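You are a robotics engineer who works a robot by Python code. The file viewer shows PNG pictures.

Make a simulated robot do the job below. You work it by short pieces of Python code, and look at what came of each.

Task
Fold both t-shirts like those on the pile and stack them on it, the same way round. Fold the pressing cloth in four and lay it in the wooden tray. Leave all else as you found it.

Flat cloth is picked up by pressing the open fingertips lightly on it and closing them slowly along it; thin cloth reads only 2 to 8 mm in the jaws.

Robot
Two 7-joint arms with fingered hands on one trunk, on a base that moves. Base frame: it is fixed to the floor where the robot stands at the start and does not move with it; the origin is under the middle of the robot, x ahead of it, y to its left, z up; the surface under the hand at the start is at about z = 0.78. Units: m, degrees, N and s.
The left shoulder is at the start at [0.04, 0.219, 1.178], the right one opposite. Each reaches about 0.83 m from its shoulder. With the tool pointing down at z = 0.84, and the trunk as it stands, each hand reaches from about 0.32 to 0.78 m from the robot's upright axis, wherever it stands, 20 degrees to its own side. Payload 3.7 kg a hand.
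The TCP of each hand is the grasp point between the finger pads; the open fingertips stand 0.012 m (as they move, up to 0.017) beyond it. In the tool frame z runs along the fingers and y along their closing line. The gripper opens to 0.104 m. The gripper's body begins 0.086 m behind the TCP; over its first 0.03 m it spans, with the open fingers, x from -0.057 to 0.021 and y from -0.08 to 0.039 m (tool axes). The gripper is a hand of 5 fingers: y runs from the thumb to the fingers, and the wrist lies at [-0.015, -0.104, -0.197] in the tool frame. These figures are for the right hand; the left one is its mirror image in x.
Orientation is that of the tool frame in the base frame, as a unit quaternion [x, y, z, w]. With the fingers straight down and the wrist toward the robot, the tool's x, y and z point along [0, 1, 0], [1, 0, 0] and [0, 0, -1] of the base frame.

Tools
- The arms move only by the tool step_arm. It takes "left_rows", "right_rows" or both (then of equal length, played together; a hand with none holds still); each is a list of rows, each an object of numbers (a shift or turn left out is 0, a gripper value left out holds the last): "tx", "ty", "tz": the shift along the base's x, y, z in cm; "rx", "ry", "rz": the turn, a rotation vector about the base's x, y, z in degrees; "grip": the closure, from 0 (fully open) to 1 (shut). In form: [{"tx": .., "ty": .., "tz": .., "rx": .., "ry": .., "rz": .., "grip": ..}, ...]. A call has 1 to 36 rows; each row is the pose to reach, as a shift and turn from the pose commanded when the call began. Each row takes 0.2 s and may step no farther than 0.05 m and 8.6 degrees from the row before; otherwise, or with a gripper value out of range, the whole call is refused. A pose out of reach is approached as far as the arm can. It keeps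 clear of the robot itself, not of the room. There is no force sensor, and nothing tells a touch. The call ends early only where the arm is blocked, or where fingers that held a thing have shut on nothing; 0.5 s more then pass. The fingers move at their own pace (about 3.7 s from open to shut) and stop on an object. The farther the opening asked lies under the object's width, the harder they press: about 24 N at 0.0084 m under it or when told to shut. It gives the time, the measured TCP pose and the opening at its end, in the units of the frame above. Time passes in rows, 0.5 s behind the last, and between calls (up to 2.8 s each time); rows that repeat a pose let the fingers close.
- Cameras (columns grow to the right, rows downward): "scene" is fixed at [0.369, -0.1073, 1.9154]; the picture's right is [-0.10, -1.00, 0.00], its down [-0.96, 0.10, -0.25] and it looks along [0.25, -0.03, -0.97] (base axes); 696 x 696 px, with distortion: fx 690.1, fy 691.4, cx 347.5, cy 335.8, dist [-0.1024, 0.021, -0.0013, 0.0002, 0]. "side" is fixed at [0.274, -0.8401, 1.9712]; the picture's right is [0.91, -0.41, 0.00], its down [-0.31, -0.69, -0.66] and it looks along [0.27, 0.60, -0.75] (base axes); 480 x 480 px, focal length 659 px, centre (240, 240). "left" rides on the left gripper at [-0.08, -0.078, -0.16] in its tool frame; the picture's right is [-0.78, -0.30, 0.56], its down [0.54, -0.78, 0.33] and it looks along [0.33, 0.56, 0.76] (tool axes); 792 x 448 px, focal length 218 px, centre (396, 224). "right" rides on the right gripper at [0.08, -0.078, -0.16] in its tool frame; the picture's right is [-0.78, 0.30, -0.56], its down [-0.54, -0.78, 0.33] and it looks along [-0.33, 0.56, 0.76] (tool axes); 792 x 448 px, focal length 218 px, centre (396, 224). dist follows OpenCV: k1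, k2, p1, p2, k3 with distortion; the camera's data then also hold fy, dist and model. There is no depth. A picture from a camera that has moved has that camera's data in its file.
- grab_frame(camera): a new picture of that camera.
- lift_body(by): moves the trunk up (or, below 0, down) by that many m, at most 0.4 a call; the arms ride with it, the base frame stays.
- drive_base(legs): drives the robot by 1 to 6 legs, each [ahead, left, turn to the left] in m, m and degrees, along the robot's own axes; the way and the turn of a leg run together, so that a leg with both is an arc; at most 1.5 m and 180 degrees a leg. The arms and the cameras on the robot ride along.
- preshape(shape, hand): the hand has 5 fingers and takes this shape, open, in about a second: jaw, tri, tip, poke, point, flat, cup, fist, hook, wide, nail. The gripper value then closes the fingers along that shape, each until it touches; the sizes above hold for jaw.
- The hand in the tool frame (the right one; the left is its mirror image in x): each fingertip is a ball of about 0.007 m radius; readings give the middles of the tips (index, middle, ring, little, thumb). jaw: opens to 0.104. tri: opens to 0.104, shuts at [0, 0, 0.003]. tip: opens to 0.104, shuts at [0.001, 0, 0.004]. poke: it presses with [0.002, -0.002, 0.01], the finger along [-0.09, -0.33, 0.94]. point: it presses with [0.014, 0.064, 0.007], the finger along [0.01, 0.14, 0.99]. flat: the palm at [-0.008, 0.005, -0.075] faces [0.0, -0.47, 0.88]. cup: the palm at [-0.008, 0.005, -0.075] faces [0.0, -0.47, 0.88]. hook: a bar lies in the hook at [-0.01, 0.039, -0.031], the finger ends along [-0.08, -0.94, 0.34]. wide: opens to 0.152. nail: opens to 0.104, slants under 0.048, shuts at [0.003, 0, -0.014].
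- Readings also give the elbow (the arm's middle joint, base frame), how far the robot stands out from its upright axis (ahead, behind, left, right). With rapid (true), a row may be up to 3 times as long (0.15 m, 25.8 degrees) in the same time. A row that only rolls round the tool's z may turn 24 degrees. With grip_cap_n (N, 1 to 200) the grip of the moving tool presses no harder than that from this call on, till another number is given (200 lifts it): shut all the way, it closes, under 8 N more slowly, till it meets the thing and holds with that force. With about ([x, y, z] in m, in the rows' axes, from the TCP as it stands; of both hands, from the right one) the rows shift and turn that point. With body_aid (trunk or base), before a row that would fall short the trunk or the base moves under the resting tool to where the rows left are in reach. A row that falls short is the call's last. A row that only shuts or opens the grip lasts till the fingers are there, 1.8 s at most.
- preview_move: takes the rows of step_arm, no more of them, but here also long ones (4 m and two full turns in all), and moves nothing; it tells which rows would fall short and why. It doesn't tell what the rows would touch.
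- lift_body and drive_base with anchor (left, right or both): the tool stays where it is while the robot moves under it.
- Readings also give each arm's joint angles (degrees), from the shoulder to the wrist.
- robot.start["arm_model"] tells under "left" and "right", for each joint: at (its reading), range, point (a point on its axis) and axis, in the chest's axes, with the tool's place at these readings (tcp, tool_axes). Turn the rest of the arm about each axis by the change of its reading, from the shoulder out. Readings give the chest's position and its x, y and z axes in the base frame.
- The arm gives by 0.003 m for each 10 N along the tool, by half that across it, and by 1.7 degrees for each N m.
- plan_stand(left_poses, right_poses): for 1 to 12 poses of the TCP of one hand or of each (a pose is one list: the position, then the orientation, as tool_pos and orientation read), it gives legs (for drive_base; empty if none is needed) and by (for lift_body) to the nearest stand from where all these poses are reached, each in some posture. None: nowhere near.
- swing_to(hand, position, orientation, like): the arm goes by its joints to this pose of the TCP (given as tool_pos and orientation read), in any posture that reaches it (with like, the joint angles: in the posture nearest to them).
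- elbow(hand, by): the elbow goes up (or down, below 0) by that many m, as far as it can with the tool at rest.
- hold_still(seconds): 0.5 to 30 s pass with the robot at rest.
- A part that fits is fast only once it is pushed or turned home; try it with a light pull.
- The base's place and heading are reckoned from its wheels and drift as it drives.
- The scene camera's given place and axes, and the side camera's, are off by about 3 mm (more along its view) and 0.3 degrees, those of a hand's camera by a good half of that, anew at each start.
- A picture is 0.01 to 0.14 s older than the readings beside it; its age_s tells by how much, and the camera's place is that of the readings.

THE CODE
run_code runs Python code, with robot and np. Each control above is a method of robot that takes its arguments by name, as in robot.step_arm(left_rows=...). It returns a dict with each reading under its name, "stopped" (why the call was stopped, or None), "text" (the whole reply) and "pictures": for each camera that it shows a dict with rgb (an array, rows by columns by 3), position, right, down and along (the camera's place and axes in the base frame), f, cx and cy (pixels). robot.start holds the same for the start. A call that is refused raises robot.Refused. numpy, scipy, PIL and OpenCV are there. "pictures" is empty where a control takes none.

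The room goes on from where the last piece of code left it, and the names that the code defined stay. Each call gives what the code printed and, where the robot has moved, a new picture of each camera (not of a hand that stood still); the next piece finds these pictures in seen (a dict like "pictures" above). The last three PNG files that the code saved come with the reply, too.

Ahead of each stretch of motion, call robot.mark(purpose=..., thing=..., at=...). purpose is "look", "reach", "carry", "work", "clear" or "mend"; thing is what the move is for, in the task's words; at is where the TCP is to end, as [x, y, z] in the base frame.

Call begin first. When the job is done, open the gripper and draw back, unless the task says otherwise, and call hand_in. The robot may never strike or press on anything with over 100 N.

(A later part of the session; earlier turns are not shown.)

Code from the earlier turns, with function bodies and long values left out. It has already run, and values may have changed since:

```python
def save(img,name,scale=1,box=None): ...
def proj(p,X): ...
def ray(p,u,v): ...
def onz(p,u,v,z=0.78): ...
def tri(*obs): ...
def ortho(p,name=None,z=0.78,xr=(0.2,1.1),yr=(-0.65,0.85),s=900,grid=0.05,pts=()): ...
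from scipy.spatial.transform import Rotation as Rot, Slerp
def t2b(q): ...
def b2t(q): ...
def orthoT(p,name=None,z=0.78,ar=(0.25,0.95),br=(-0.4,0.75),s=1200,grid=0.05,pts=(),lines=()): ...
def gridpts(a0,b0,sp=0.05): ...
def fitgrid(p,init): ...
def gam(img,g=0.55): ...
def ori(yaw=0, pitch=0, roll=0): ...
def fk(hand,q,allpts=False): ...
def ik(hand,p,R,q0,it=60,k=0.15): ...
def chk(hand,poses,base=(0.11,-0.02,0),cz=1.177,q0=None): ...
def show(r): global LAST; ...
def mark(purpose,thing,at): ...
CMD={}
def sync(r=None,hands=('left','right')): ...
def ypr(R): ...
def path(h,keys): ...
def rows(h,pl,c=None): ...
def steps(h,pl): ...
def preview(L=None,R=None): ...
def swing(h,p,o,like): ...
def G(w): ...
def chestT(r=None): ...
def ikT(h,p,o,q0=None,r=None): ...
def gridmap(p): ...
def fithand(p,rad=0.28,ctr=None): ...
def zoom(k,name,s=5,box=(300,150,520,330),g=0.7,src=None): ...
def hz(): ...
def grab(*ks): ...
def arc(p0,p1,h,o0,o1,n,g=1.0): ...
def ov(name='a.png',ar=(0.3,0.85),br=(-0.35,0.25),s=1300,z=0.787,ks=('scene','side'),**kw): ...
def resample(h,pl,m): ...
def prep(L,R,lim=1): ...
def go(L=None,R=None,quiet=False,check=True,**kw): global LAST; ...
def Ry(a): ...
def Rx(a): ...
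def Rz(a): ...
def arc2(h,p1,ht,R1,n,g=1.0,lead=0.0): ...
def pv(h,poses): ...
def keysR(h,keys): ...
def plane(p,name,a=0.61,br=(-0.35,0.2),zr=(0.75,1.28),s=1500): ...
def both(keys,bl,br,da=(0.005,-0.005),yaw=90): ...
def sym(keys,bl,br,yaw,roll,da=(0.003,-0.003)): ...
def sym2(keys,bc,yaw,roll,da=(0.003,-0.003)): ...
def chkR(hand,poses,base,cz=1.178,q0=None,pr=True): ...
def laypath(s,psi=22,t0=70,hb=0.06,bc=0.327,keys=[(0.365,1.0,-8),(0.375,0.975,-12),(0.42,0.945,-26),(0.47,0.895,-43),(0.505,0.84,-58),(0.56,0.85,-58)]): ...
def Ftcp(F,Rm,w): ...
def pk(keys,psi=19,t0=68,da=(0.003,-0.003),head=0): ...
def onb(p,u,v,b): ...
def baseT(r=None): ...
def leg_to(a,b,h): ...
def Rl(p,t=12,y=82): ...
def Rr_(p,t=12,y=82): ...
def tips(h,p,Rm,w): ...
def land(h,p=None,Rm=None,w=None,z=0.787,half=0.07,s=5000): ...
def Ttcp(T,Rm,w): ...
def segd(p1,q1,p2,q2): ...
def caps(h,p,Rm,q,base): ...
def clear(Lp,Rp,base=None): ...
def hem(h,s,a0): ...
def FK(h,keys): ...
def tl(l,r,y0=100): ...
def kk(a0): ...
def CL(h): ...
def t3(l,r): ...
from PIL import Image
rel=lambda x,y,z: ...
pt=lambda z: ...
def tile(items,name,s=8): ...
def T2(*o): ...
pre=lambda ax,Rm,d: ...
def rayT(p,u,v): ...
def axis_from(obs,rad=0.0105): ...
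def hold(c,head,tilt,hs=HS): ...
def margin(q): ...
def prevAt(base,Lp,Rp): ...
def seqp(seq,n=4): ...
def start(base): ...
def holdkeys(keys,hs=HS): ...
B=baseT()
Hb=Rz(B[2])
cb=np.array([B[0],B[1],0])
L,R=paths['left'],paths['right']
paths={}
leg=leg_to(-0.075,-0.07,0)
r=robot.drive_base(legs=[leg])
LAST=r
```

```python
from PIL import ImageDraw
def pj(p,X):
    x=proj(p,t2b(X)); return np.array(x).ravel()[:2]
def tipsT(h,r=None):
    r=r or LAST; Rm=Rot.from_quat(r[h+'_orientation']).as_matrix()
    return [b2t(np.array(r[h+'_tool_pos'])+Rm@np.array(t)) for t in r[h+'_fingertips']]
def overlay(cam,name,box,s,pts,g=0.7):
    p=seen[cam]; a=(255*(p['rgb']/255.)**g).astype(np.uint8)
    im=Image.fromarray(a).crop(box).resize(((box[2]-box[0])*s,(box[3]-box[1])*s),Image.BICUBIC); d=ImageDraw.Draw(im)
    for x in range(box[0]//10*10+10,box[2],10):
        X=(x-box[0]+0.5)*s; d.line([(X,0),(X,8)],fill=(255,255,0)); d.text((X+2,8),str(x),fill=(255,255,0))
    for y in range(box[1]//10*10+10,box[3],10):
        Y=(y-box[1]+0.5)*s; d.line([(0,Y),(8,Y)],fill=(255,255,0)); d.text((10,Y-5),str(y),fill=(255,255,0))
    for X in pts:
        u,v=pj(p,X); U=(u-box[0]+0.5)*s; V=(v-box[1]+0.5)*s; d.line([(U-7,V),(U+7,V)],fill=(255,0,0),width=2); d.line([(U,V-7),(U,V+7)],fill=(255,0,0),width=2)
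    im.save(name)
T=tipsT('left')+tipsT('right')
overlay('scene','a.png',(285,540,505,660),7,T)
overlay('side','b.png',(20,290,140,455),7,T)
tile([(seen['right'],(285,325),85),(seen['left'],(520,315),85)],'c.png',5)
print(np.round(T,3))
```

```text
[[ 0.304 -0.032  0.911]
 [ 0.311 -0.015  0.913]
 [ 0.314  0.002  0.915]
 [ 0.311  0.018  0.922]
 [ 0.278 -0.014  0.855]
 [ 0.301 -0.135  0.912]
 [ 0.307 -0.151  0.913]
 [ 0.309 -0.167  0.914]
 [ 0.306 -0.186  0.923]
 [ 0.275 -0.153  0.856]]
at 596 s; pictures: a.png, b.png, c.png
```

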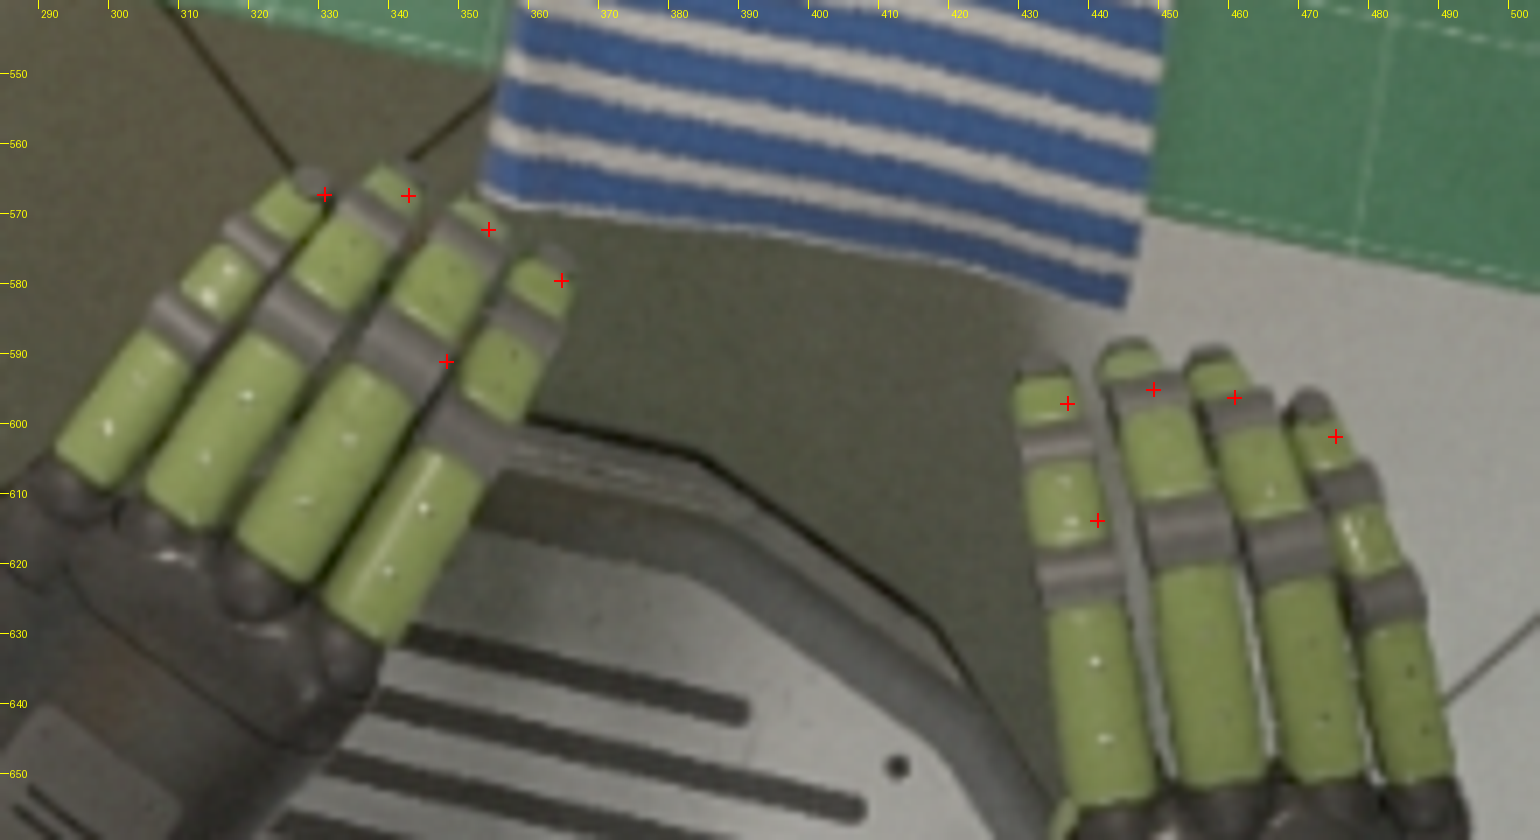

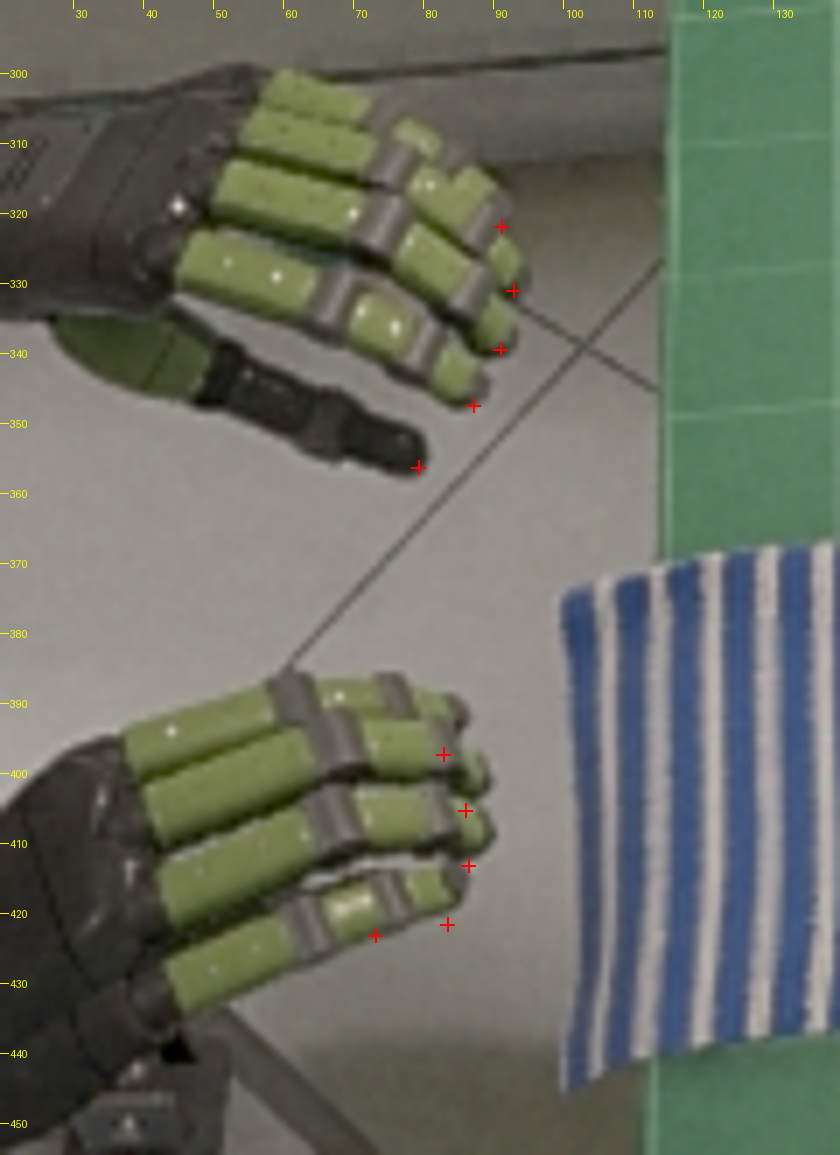

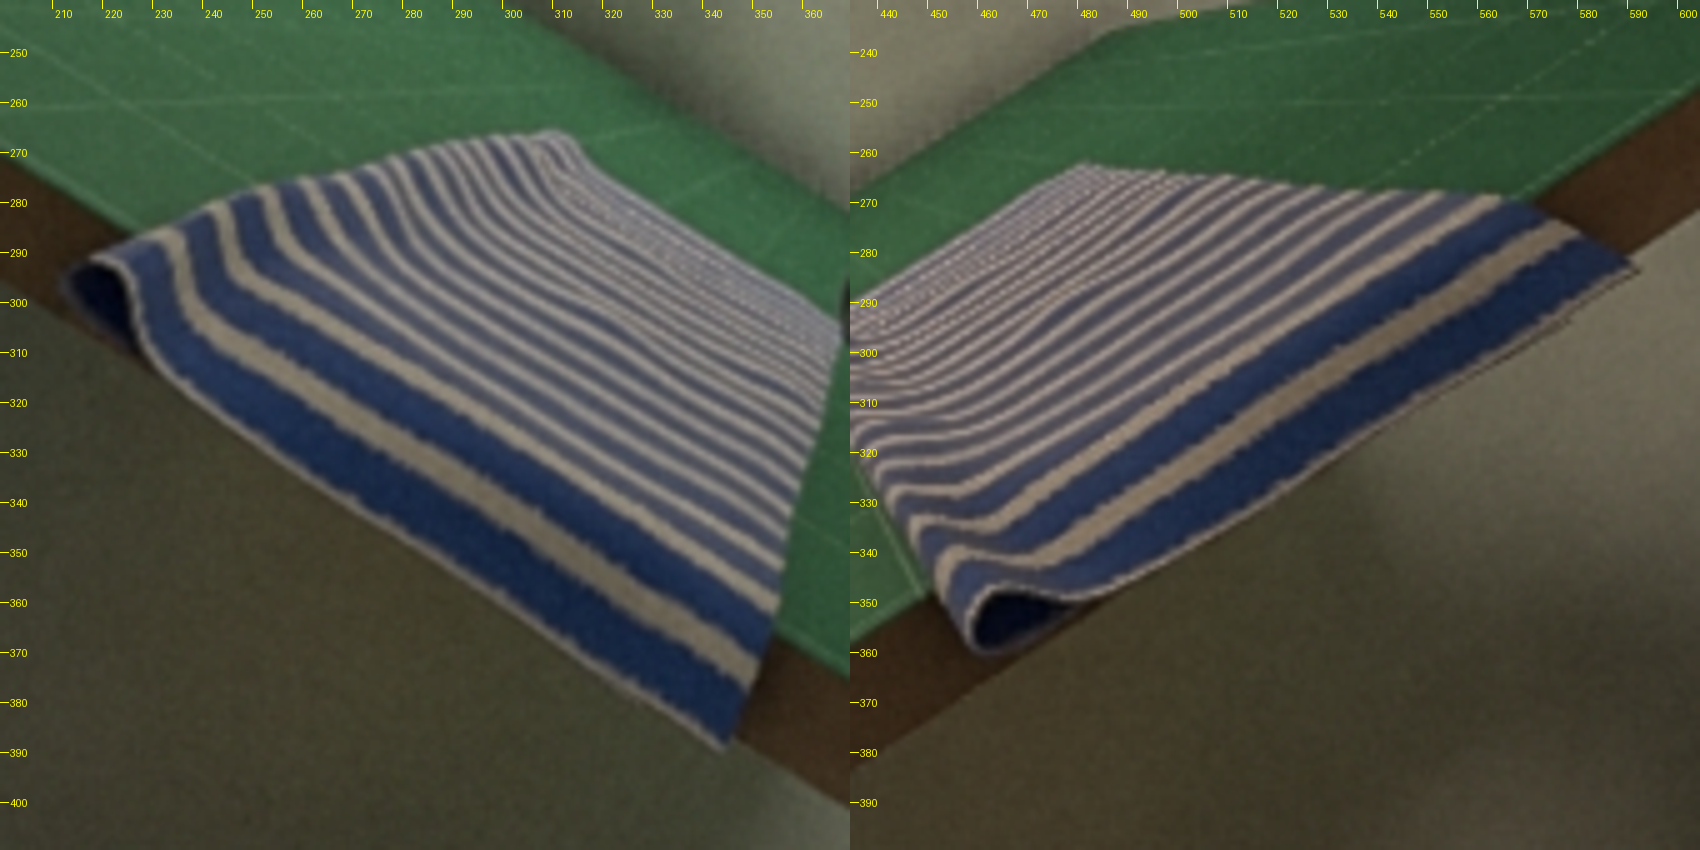

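```python
Sc,Sd,Rr,Ll=seen['scene'],seen['side'],seen['right'],seen['left']
print('L index',T2((Sc,362.3,578.3),(Sd,85.8,344.3))[0]-T[0])
print('L middle',T2((Sc,352.3,571.3),(Sd,89.8,336.3))[0]-T[1])
print('R index',T2((Sc,433.8,594.3),(Sd,83,391.8))[0]-T[5])
print('R middle',T2((Sc,446.0,592.0),(Sd,86,399.8))[0]-T[6])
print('near R corner fixed',T2((Sc,445.3,583.7),(Sd,99.7,445.5)))
print('near L corner fixed',T2((Sc,353.2,567.0),(Sd,99.5,375)))
print('near R corner hands',T2((Rr,344,390),(Ll,592,293)))
print('near L corner hands',T2((Rr,212.5,295.5),(Ll,458.5,366)))
# each hand camera: offset that makes it agree with the fixed cameras
Sc_on=lambda u,v,z:b2t(onz(Sc,u,v,z))
known={'right':[((344,390),T2((Sc,445.3,583.7),(Sd,99.7,445.5))[0]),((354,356),np.array([0.335,-0.1615,0.786])),((368,305),np.array([0.579,-0.159,0.786]))],
       'left':[((592,293),T2((Sc,445.3,583.7),(Sd,99.7,445.5))[0]),((569,279.5),np.array([0.335,-0.1615,0.786])),((482,262.5),np.array([0.579,-0.159,0.786]))]}
for h in known:
    for (u,v),X in known[h]:
        o,d=rayT(seen[h],u,v); d/=np.linalg.norm(d); e=(X-o)-d*((X-o)@d); print(h,'miss',e.round(4),'dir',d.round(2))
for u,v in ((578,304),(592,293),(530,331),(480,359)):
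    o,d=rayT(Ll,u,v); print('on a=0.312',(o+d*(0.313-o[0])/d[0]).round(3))
for u,v in ((344,390),(320,373),(280,346),(235,316)):
    o,d=rayT(Rr,u,v); print('R on a=0.309',(o+d*(0.309-o[0])/d[0]).round(3))
```

```text
L index [-0.00010848  0.00364002  0.00584764]
L middle [-3.80437947e-07  2.85097257e-03  6.58253309e-03]
R index [0.00258098 0.0060539  0.008728  ]
R middle [0.00251759 0.006289   0.00813685]
near R corner fixed (array([ 0.3112, -0.164 ,  0.7756]), array([0.0016, 0.0016]))
near L corner fixed (array([ 0.3071, -0.0157,  0.7812]), array([0.0016, 0.0016]))
near R corner hands (array([ 0.3405, -0.175 ,  0.7516]), array([0.0005, 0.0005]))
near L corner hands (array([ 0.3252, -0.0136,  0.7706]), array([0.0024, 0.0024]))
right miss [0.0041 0.0059 0.0056] dir [ 0.86 -0.13 -0.49]
right miss [ 0.0003  0.0039 -0.0004] dir [ 0.91 -0.11 -0.4 ]
right miss [0.0017 0.0059 0.0058] dir [ 0.97 -0.06 -0.23]
left miss [-0.0005 -0.0072  0.0069] dir [ 0.76 -0.48 -0.44]
left miss [ 0.0016 -0.0027  0.0066] dir [ 0.8  -0.46 -0.38]
left miss [ 0.001   0.0049 -0.0021] dir [ 0.94 -0.28 -0.2 ]
on a=0.312 [ 0.313 -0.14   0.767]
on a=0.312 [ 0.313 -0.158  0.768]
on a=0.312 [ 0.313 -0.088  0.771]
on a=0.312 [ 0.313 -0.034  0.774]
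R on a=0.309 [ 0.309 -0.17   0.769]
R on a=0.309 [ 0.309 -0.144  0.77 ]
R on a=0.309 [ 0.309 -0.1    0.771]
R on a=0.309 [ 0.309 -0.05   0.772]
at 596 s; pictures: none, as the robot has not moved
```

```python
PSI=24; bc=-0.086; hs=0.046; DA=(0.0015,-0.0015)
def pk2(keys,**k): return pk(keys,psi=PSI,t0=68,da=DA,**k)
fold=[(9,0.283,bc,0.783,68,hs),(12,0.3225,bc,0.783,68,hs),(14,0.318,bc,0.82,57,hs),(17,0.312,bc,0.88,32,hs),(20,0.305,bc,0.94,5,hs),(22,0.30,bc,0.965,-8,hs),(25,0.31,bc,0.925,-15,hs),(28,0.345,bc,0.895,-25,hs),(31,0.39,bc,0.86,-38,hs),(34,0.436,bc,0.80,-50,hs),(36,0.47,bc,0.82,-48,hs)]
L,R=pk2(fold)
t=robot.preview_move(left_rows=rows('left',L),right_rows=rows('right',R))['text']; print([x[:330] for x in t.split('\n') if 'fingertips' not in x])
clear(L[2::3],R[2::3])
L,R=pk2([(10,0.283,bc,0.783,68,hs,G(0.046))])
r=go(L,R)
grab('scene','side','left','right')
T=tipsT('left')+tipsT('right')
overlay('scene','a.png',(305,540,505,640),7,T)
overlay('side','b.png',(40,340,140,465),7,T)
```

```text
['every row is in reach']
0 0.059 ('fing', 'fing') err 0.000 0.000 | 1 0.042 ('fing', 'fing') err 0.000 0.000 | 2 0.032 ('fing', 'fing') err 0.000 0.000 | 3 0.032 ('fing', 'fing') err 0.000 0.000 | 4 0.032 ('fing', 'fing') err 0.000 0.000 | 5 0.032 ('fing', 'fing') err 0.000 0.000 | 6 0.032 ('fing', 'fing') err 0.000 0.000 | 7 0.032 ('fing', 'fing') err 0.000 0.000 | 8 0.032 ('fing', 'fing') err 0.000 0.000 | 9 0.032 ('fing', 'fing') err 0.000 0.000 | 10 0.032 ('fing', 'fing') err 0.000 0.000 | 11 0.032 ('fing', 'fing') err 0.000 0.000 | t 599.1 stopped None
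left [ 0.2844 -0.0393  0.7832] ypr [-23.9  67.8  -0.2] w 0.0463 q [37.1, 30.9, -120.2, 95.9, -84.8, -90.9, 126.9] el [0.14 0.29 0.95]
right [ 0.2815 -0.1313  0.782 ] ypr [23.2 68.   0.7] w 0.0462 q [12.5, 37.2, -85.2, 95.8, -106.2, -67.0, 131.6] el [ 0.02 -0.47  0.92]
left dev mm [-0.1  0.7  0.2]
right dev mm [-0.   0.7 -1. ]
at 599 s; pictures: scene, right, left, side, a.png, b.png
```

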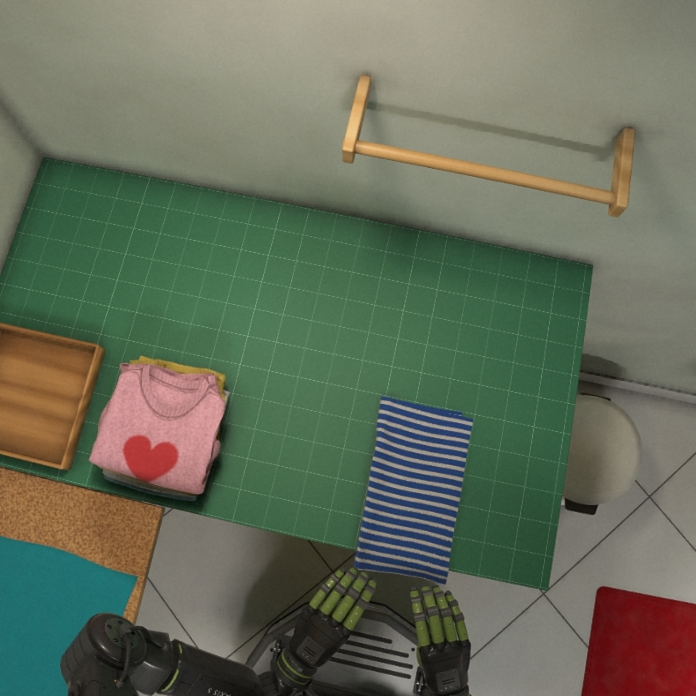

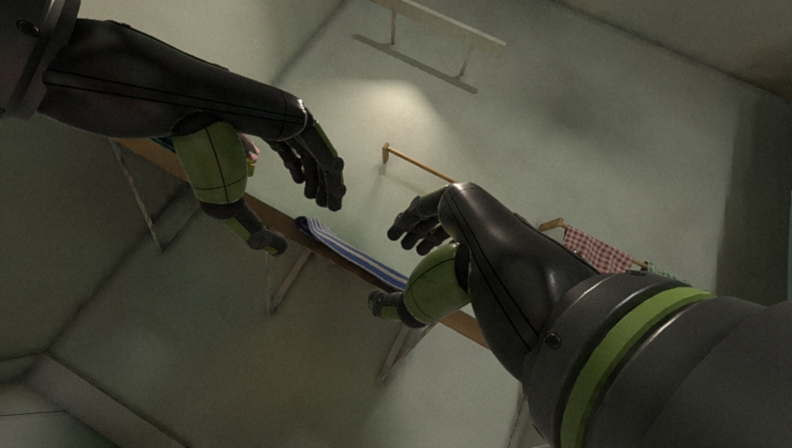

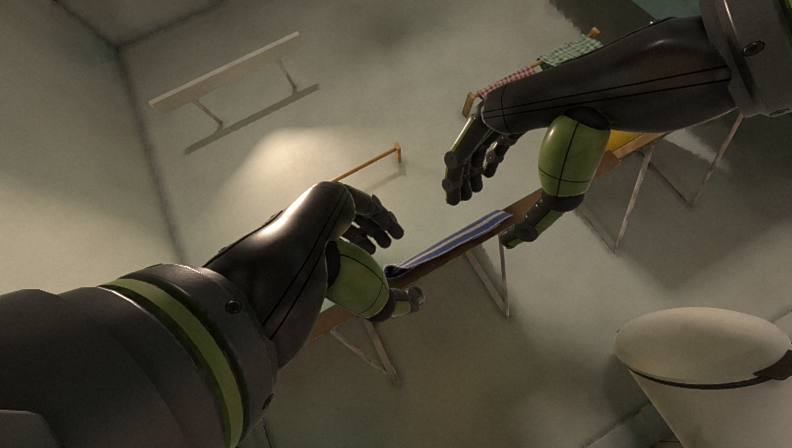

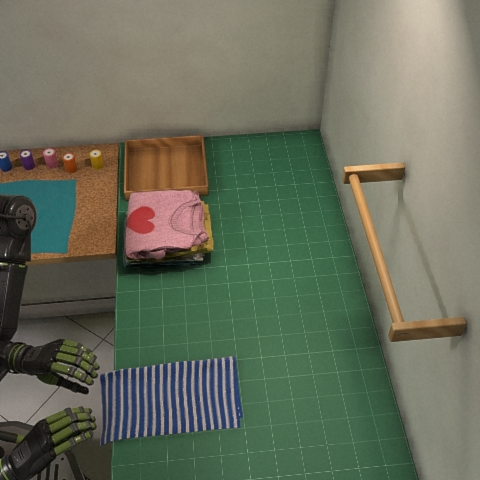

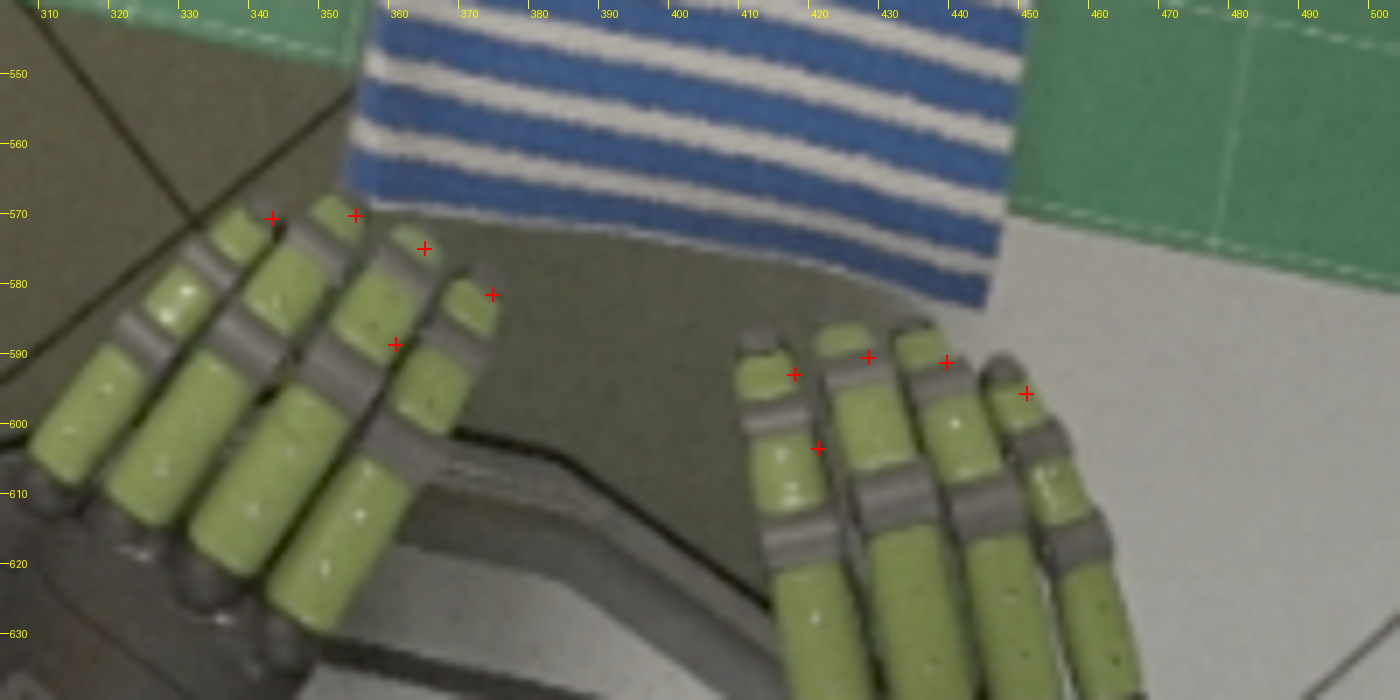

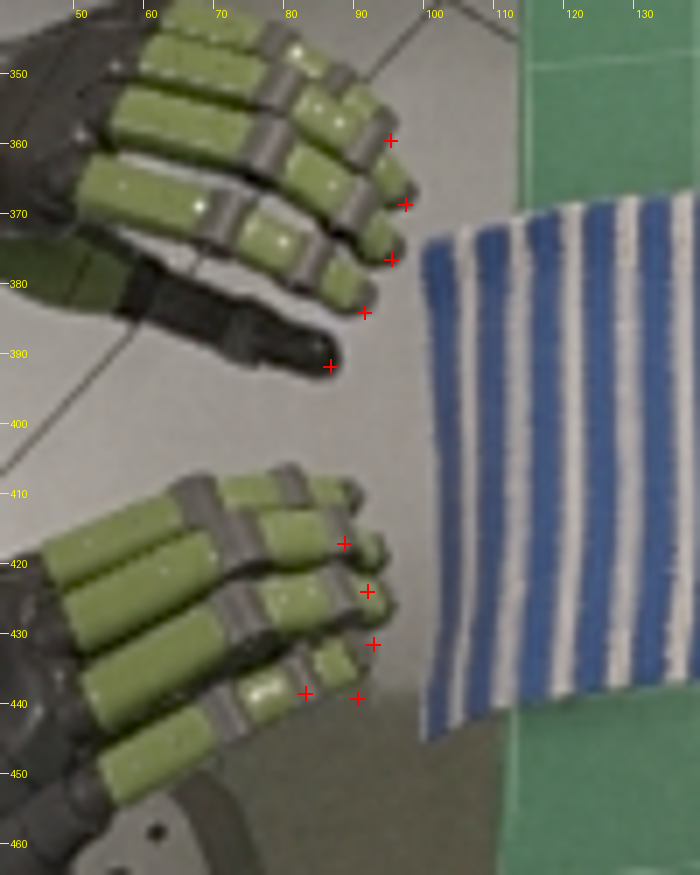

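```python
tile([(seen['right'],(355,265),75),(seen['left'],(455,245),75)],'a.png',5)
for h,pts,a0 in (('right',[(262,200),(470,315),(310,235),(400,291)],0.332),('left',[(335,304),(535,193),(400,277),(505,218)],0.336)):
    for i,(u,v) in enumerate(pts):
        o,d=rayT(seen[h],u,v); aa=a0 if i<2 else a0-0.024; print(h,(o+d*(aa-o[0])/d[0]).round(4))
Sc,Sd=seen['scene'],seen['side']
print('L index',T2((Sc,372.5,580.5),(Sd,90.2,381.5))[0]-T[0], 'L thumb side',pj(Sd,T[4]))
print('R index',T2((Sc,413.5,589.8),(Sd,88.2,410.5))[0]-T[5])
```

```text
right [0.332  0.0333 0.7776]
right [ 0.332  -0.2308  0.7801]
right [ 0.308  -0.0456  0.7702]
right [ 0.308  -0.1511  0.7663]
left [0.336  0.0446 0.7839]
left [ 0.336  -0.2141  0.7818]
left [ 0.312  -0.0316  0.7745]
left [ 0.312  -0.1547  0.7738]
L index [-0.00030408  0.00367062  0.00469041] L thumb side [ 86.78192925 391.80216335]
R index [0.00236138 0.00843764 0.01079138]
at 599 s; pictures: a.png
```

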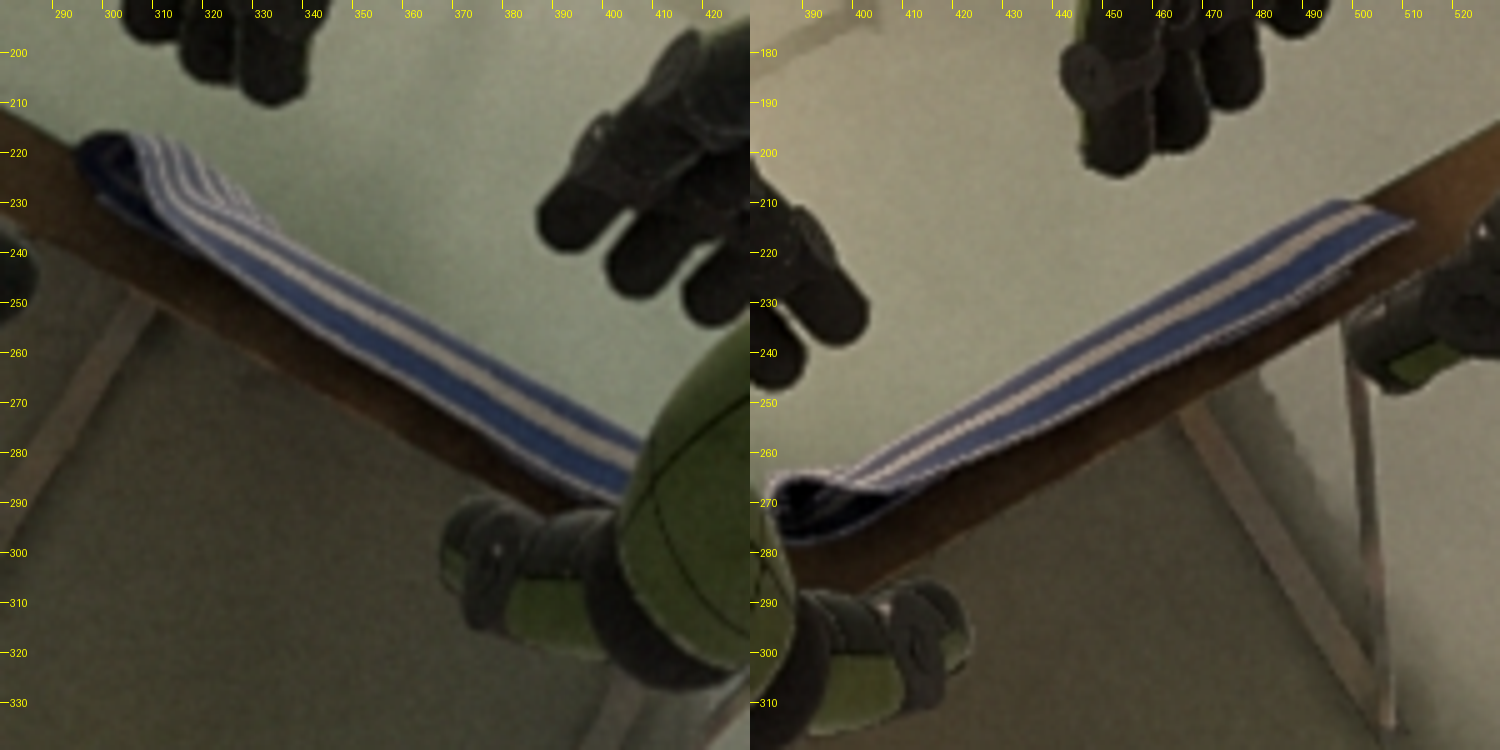

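```python
bc=-0.088; hs=0.048; DZ=(0.002,-0.002)
def pk2(keys,psi=None,head=0):
    psi=psi or PSI; out=[]
    for h,s,d,dz in (('left',1,DA[0],DZ[0]),('right',-1,DA[1],DZ[1])):
        ks=[]
        for k in keys:
            H=Rz(k[7] if len(k)>7 else head)
            ks.append((k[0],np.array([k[1]+d,k[2],k[3]+dz])+H@np.array([0,s*k[5],0]),H@Ry(68-k[4])@ori(-s*psi,68,0),k[6] if len(k)>6 else None))
        out.append(keysR(h,ks))
    return out
L,R=pk2([(3,0.302,bc,0.7815,68,hs,G(0.046)),(6,0.3235,bc,0.7815,68,hs,G(0.044)),(9,0.3235,bc,0.784,68,hs,G(0.026)),(13,0.3235,bc,0.784,68,hs,1.0),(15,0.3235,bc,0.784,68,hs,1.0)])
r=go(L,R,grip_cap_n=12)
for h in ('left','right'): print(h,LAST[h+'_fingertips'])
grab('scene','side','left','right')
tile([(seen['right'],(345,250),90),(seen['left'],(445,250),90)],'a.png',4)
overlay('scene','b.png',(325,510,485,630),7,[])
```

```text
t 605.2 stopped None
left [ 0.325  -0.0397  0.7861] ypr [-23.9  67.8  -0.2] w 0.0115 q [40.8, 30.5, -118.7, 93.3, -81.7, -87.4, 130.4] el [0.15 0.28 0.96]
right [ 0.3222 -0.1358  0.7841] ypr [23.6 68.1  0.2] w 0.0 q [16.4, 36.2, -83.4, 92.7, -104.5, -64.0, 134.8] el [ 0.04 -0.47  0.92]
left dev mm [0.  0.3 0.1]
right dev mm [0.2 0.2 2.1]
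left [[-0.0051, 0.0108, 0.003], [0.0108, 0.0107, 0.0025], [0.0279, 0.0078, 0.0001], [0.043, 0.0087, -0.0119], [-0.0008, -0.0047, 0.0002]]
right [[0.0078, 0.0047, 0.0046], [-0.0121, 0.0049, 0.0055], [-0.0278, 0.0022, 0.0013], [-0.0416, 0.0025, -0.012], [-0.0006, -0.0088, 0.0038]]
at 605 s; pictures: scene, right, left, side, a.png, b.png
```

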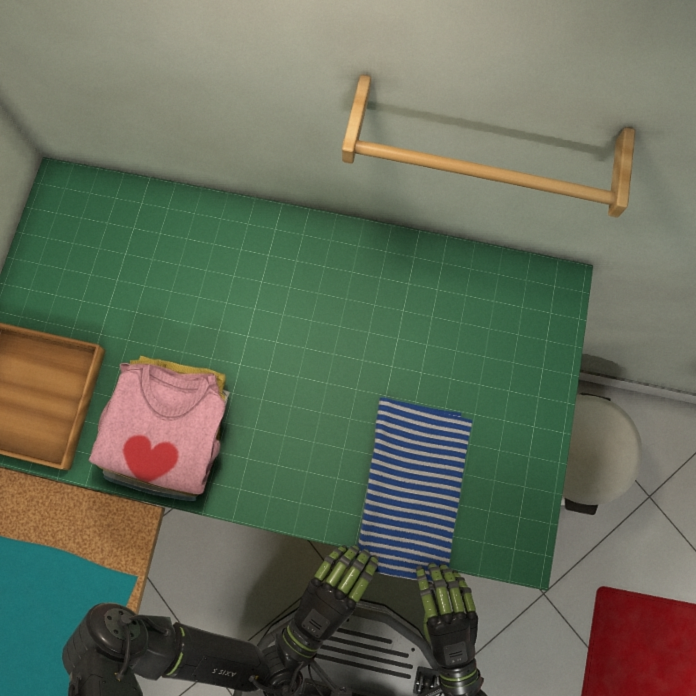

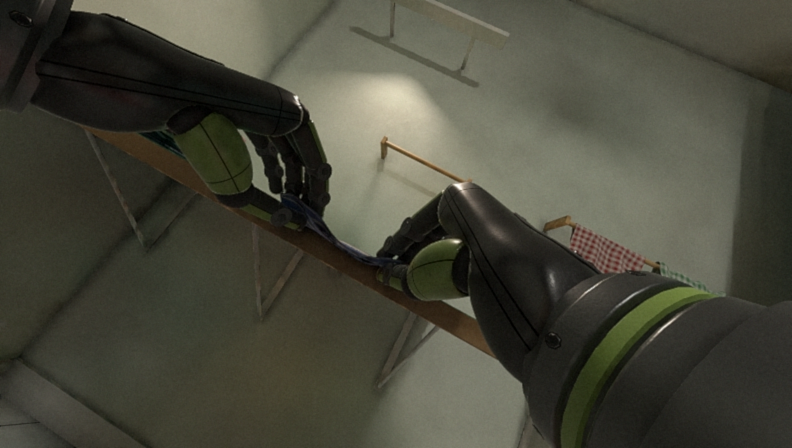

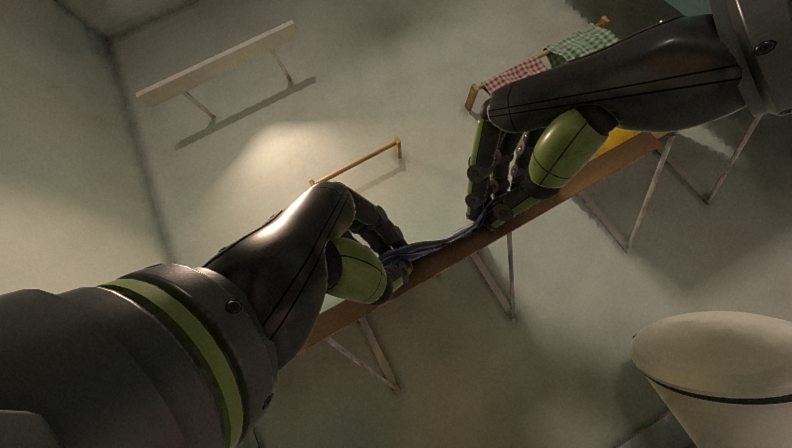

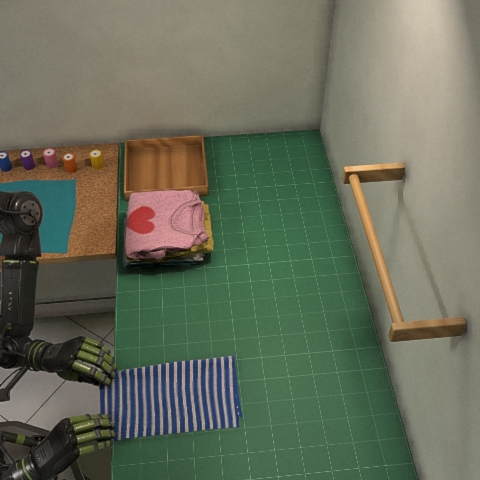

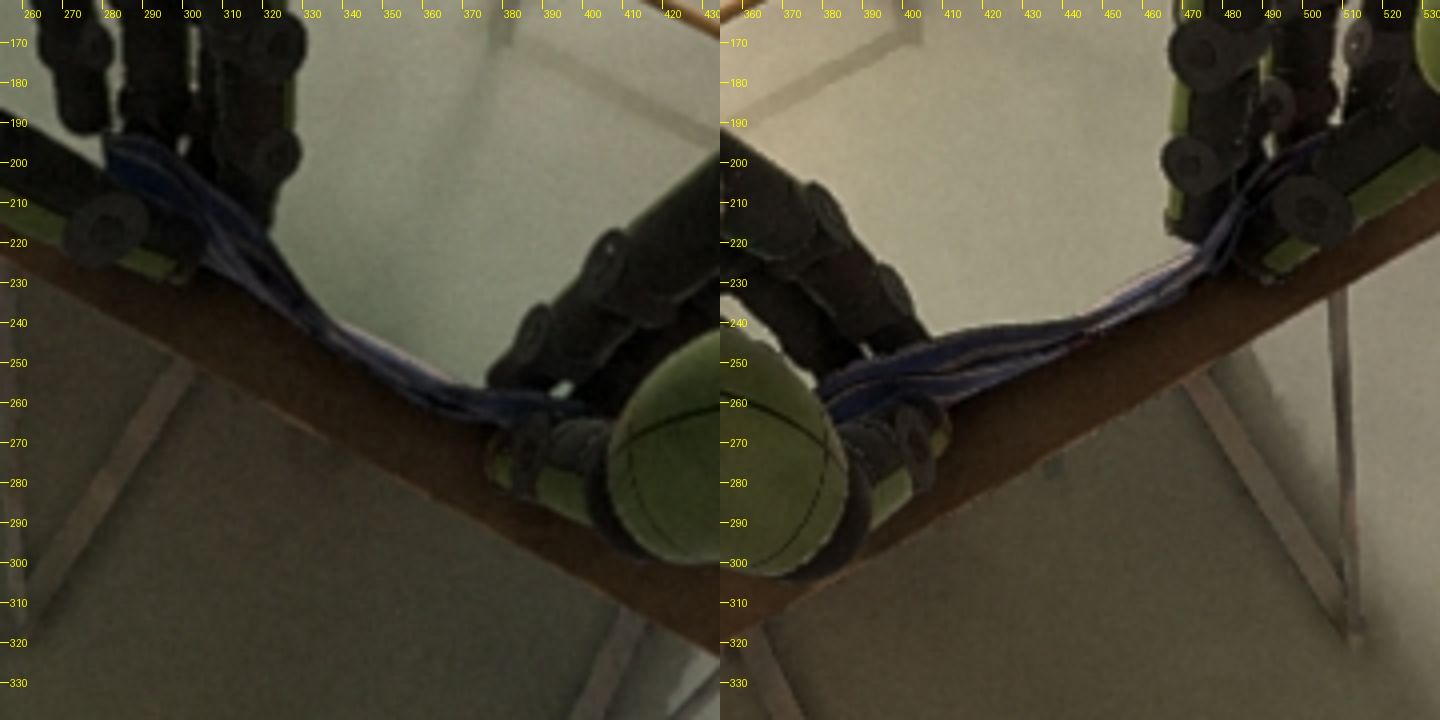

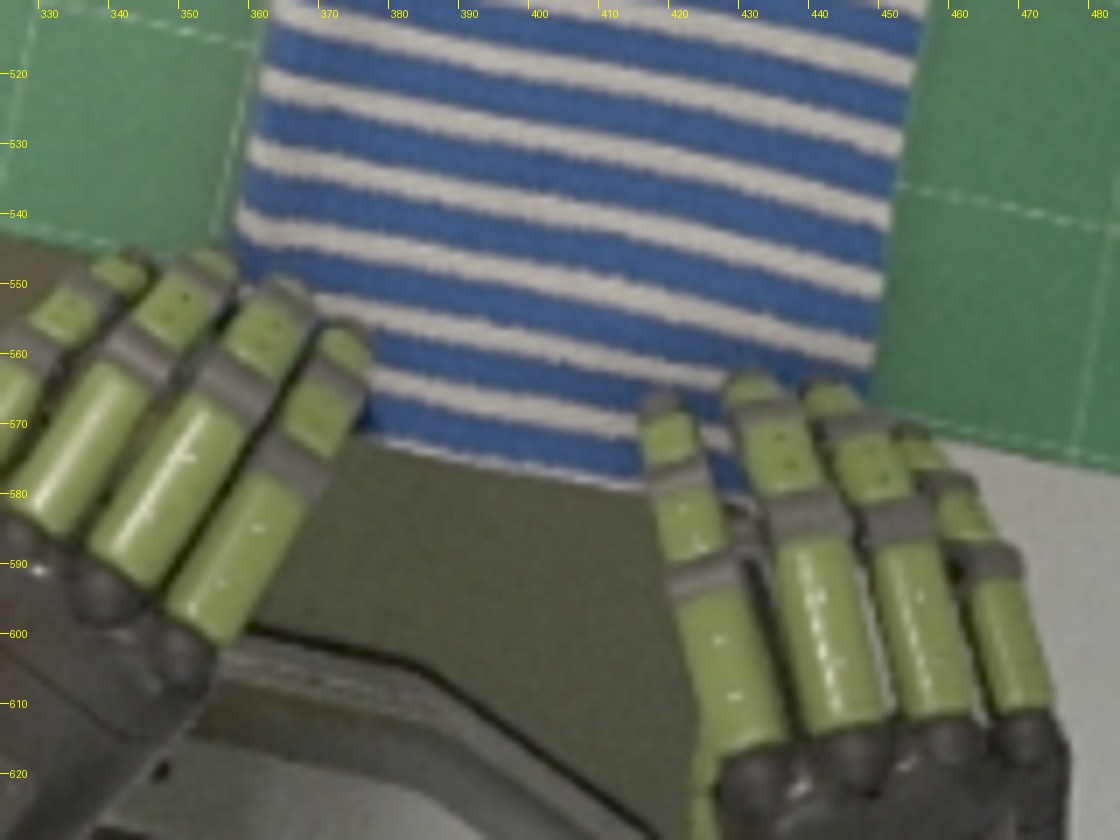

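```python
mark('work','pressing cloth: second fold',(0.436,bc,0.80))
L,R=pk2([(4,0.317,bc,0.81,60,hs),(10,0.310,bc,0.875,34,hs),(17,0.30,bc,0.945,4,hs)])
r=go(L,R)
grab('scene','side','left','right')
ov('a.png',ar=(0.25,0.62),br=(-0.25,0.1),s=2000)
ov('b.png',ar=(0.25,0.62),br=(-0.25,0.1),s=2000,ks=('left','right'))
```

```text
t 609.1 stopped None
left [ 0.3019 -0.0397  0.9464] ypr [ -8.8   5.8 -21.5] w 0.0062 q [80.7, 47.1, -96.9, 141.0, 30.2, -68.3, 103.8] el [0.2  0.36 1.14]
right [ 0.2994 -0.1355  0.9421] ypr [ 8.7  5.9 21.8] w 0.0 q [51.0, 47.5, -66.2, 140.9, 31.6, -74.6, 81.7] el [ 0.14 -0.52  1.04]
left dev mm [ 0.4  0.3 -0.6]
right dev mm [ 0.9  0.5 -0.9]
at 609 s; pictures: scene, right, left, side, a.png, b.png
```

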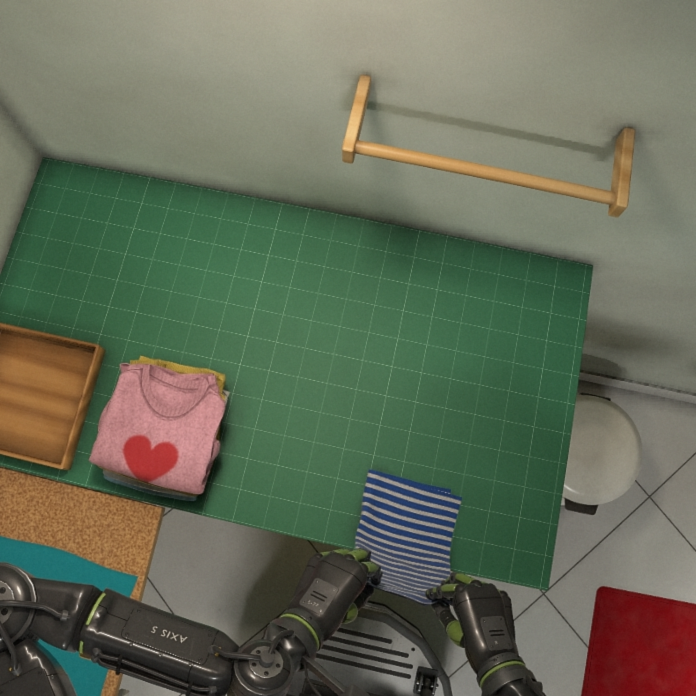

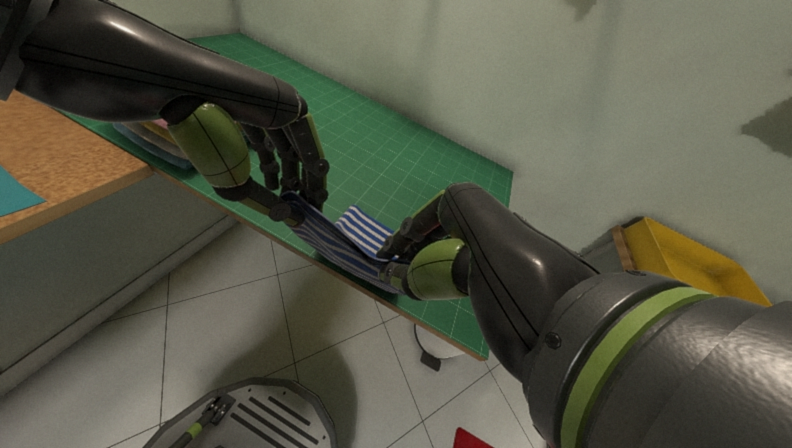

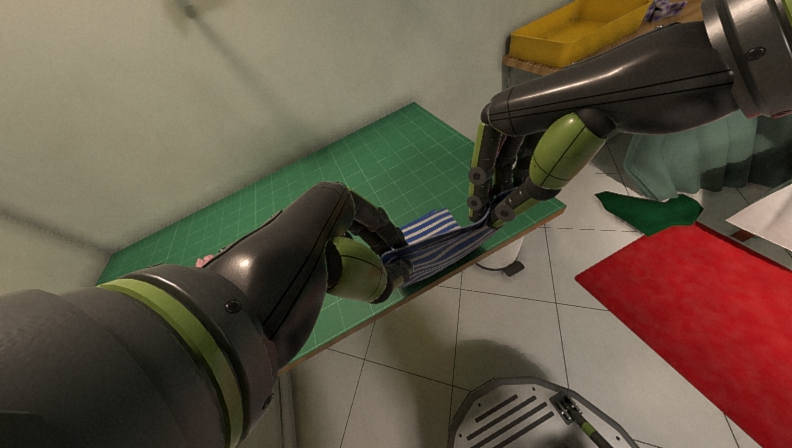

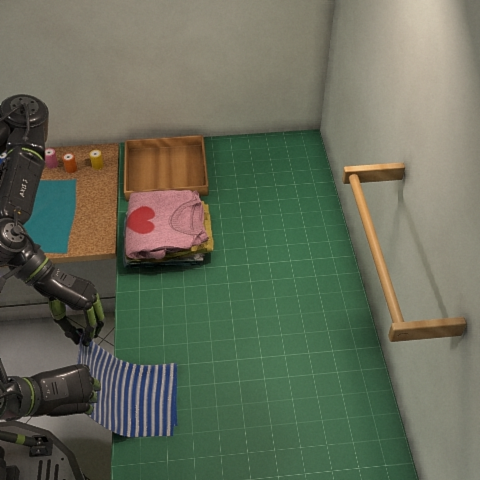

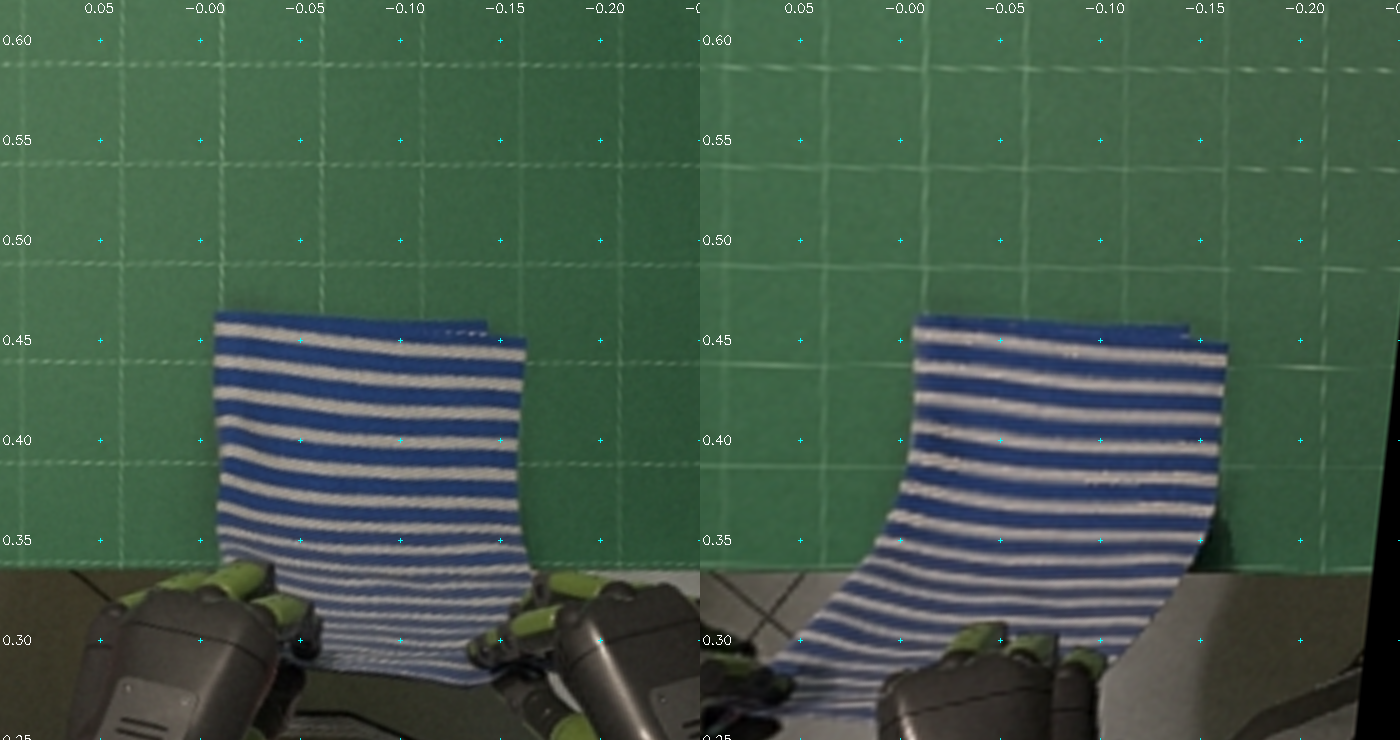

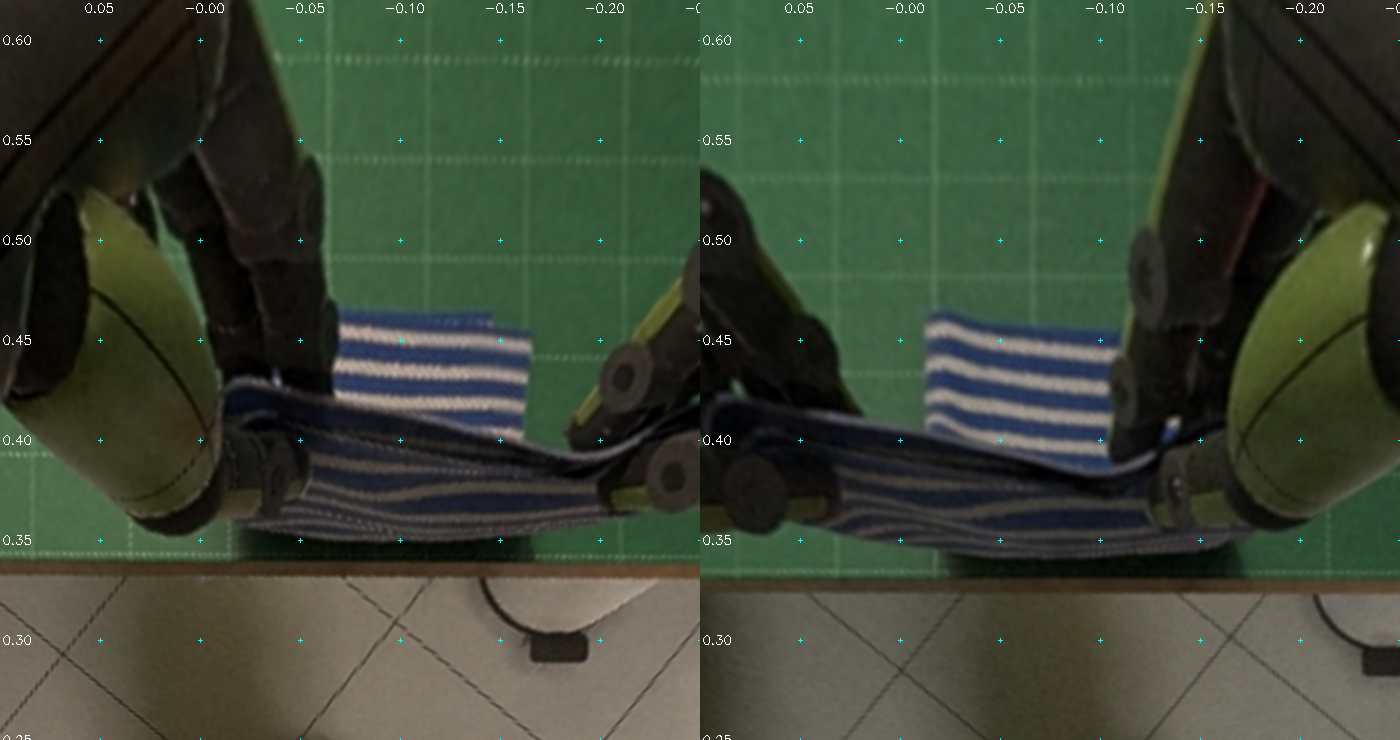

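```python
DZ=(0.003,-0.003)
L,R=pk2([(3,0.300,bc,0.957,-3,hs),(7,0.304,bc,0.928,-10,hs),(11,0.336,bc,0.895,-23,hs),(15,0.382,bc,0.858,-37,hs),(19,0.408,bc,0.828,-45,hs)])
r=go(L,R)
grab('scene','side','left','right')
ov('a.png',ar=(0.25,0.55),br=(-0.25,0.1),s=2000)
tile([(seen['right'],(330,260),130),(seen['left'],(460,260),130)],'b.png',3)
```

```text
t 613.5 stopped None
left [ 0.4102 -0.0394  0.8303] ypr [-11.9 -42.6 -30.6] w 0.0062 q [73.9, 26.4, -92.6, 70.9, 101.7, -64.5, 47.6] el [0.26 0.26 1.1 ]
right [ 0.4072 -0.1354  0.8243] ypr [ 11.8 -42.7  30.4] w 0.0 q [59.1, 23.3, -66.2, 69.2, 82.1, -79.6, 44.7] el [ 0.22 -0.41  1.03]
left dev mm [ 0.7  0.6 -0.7]
right dev mm [ 0.7  0.6 -0.7]
at 614 s; pictures: scene, right, left, side, a.png, b.png
```

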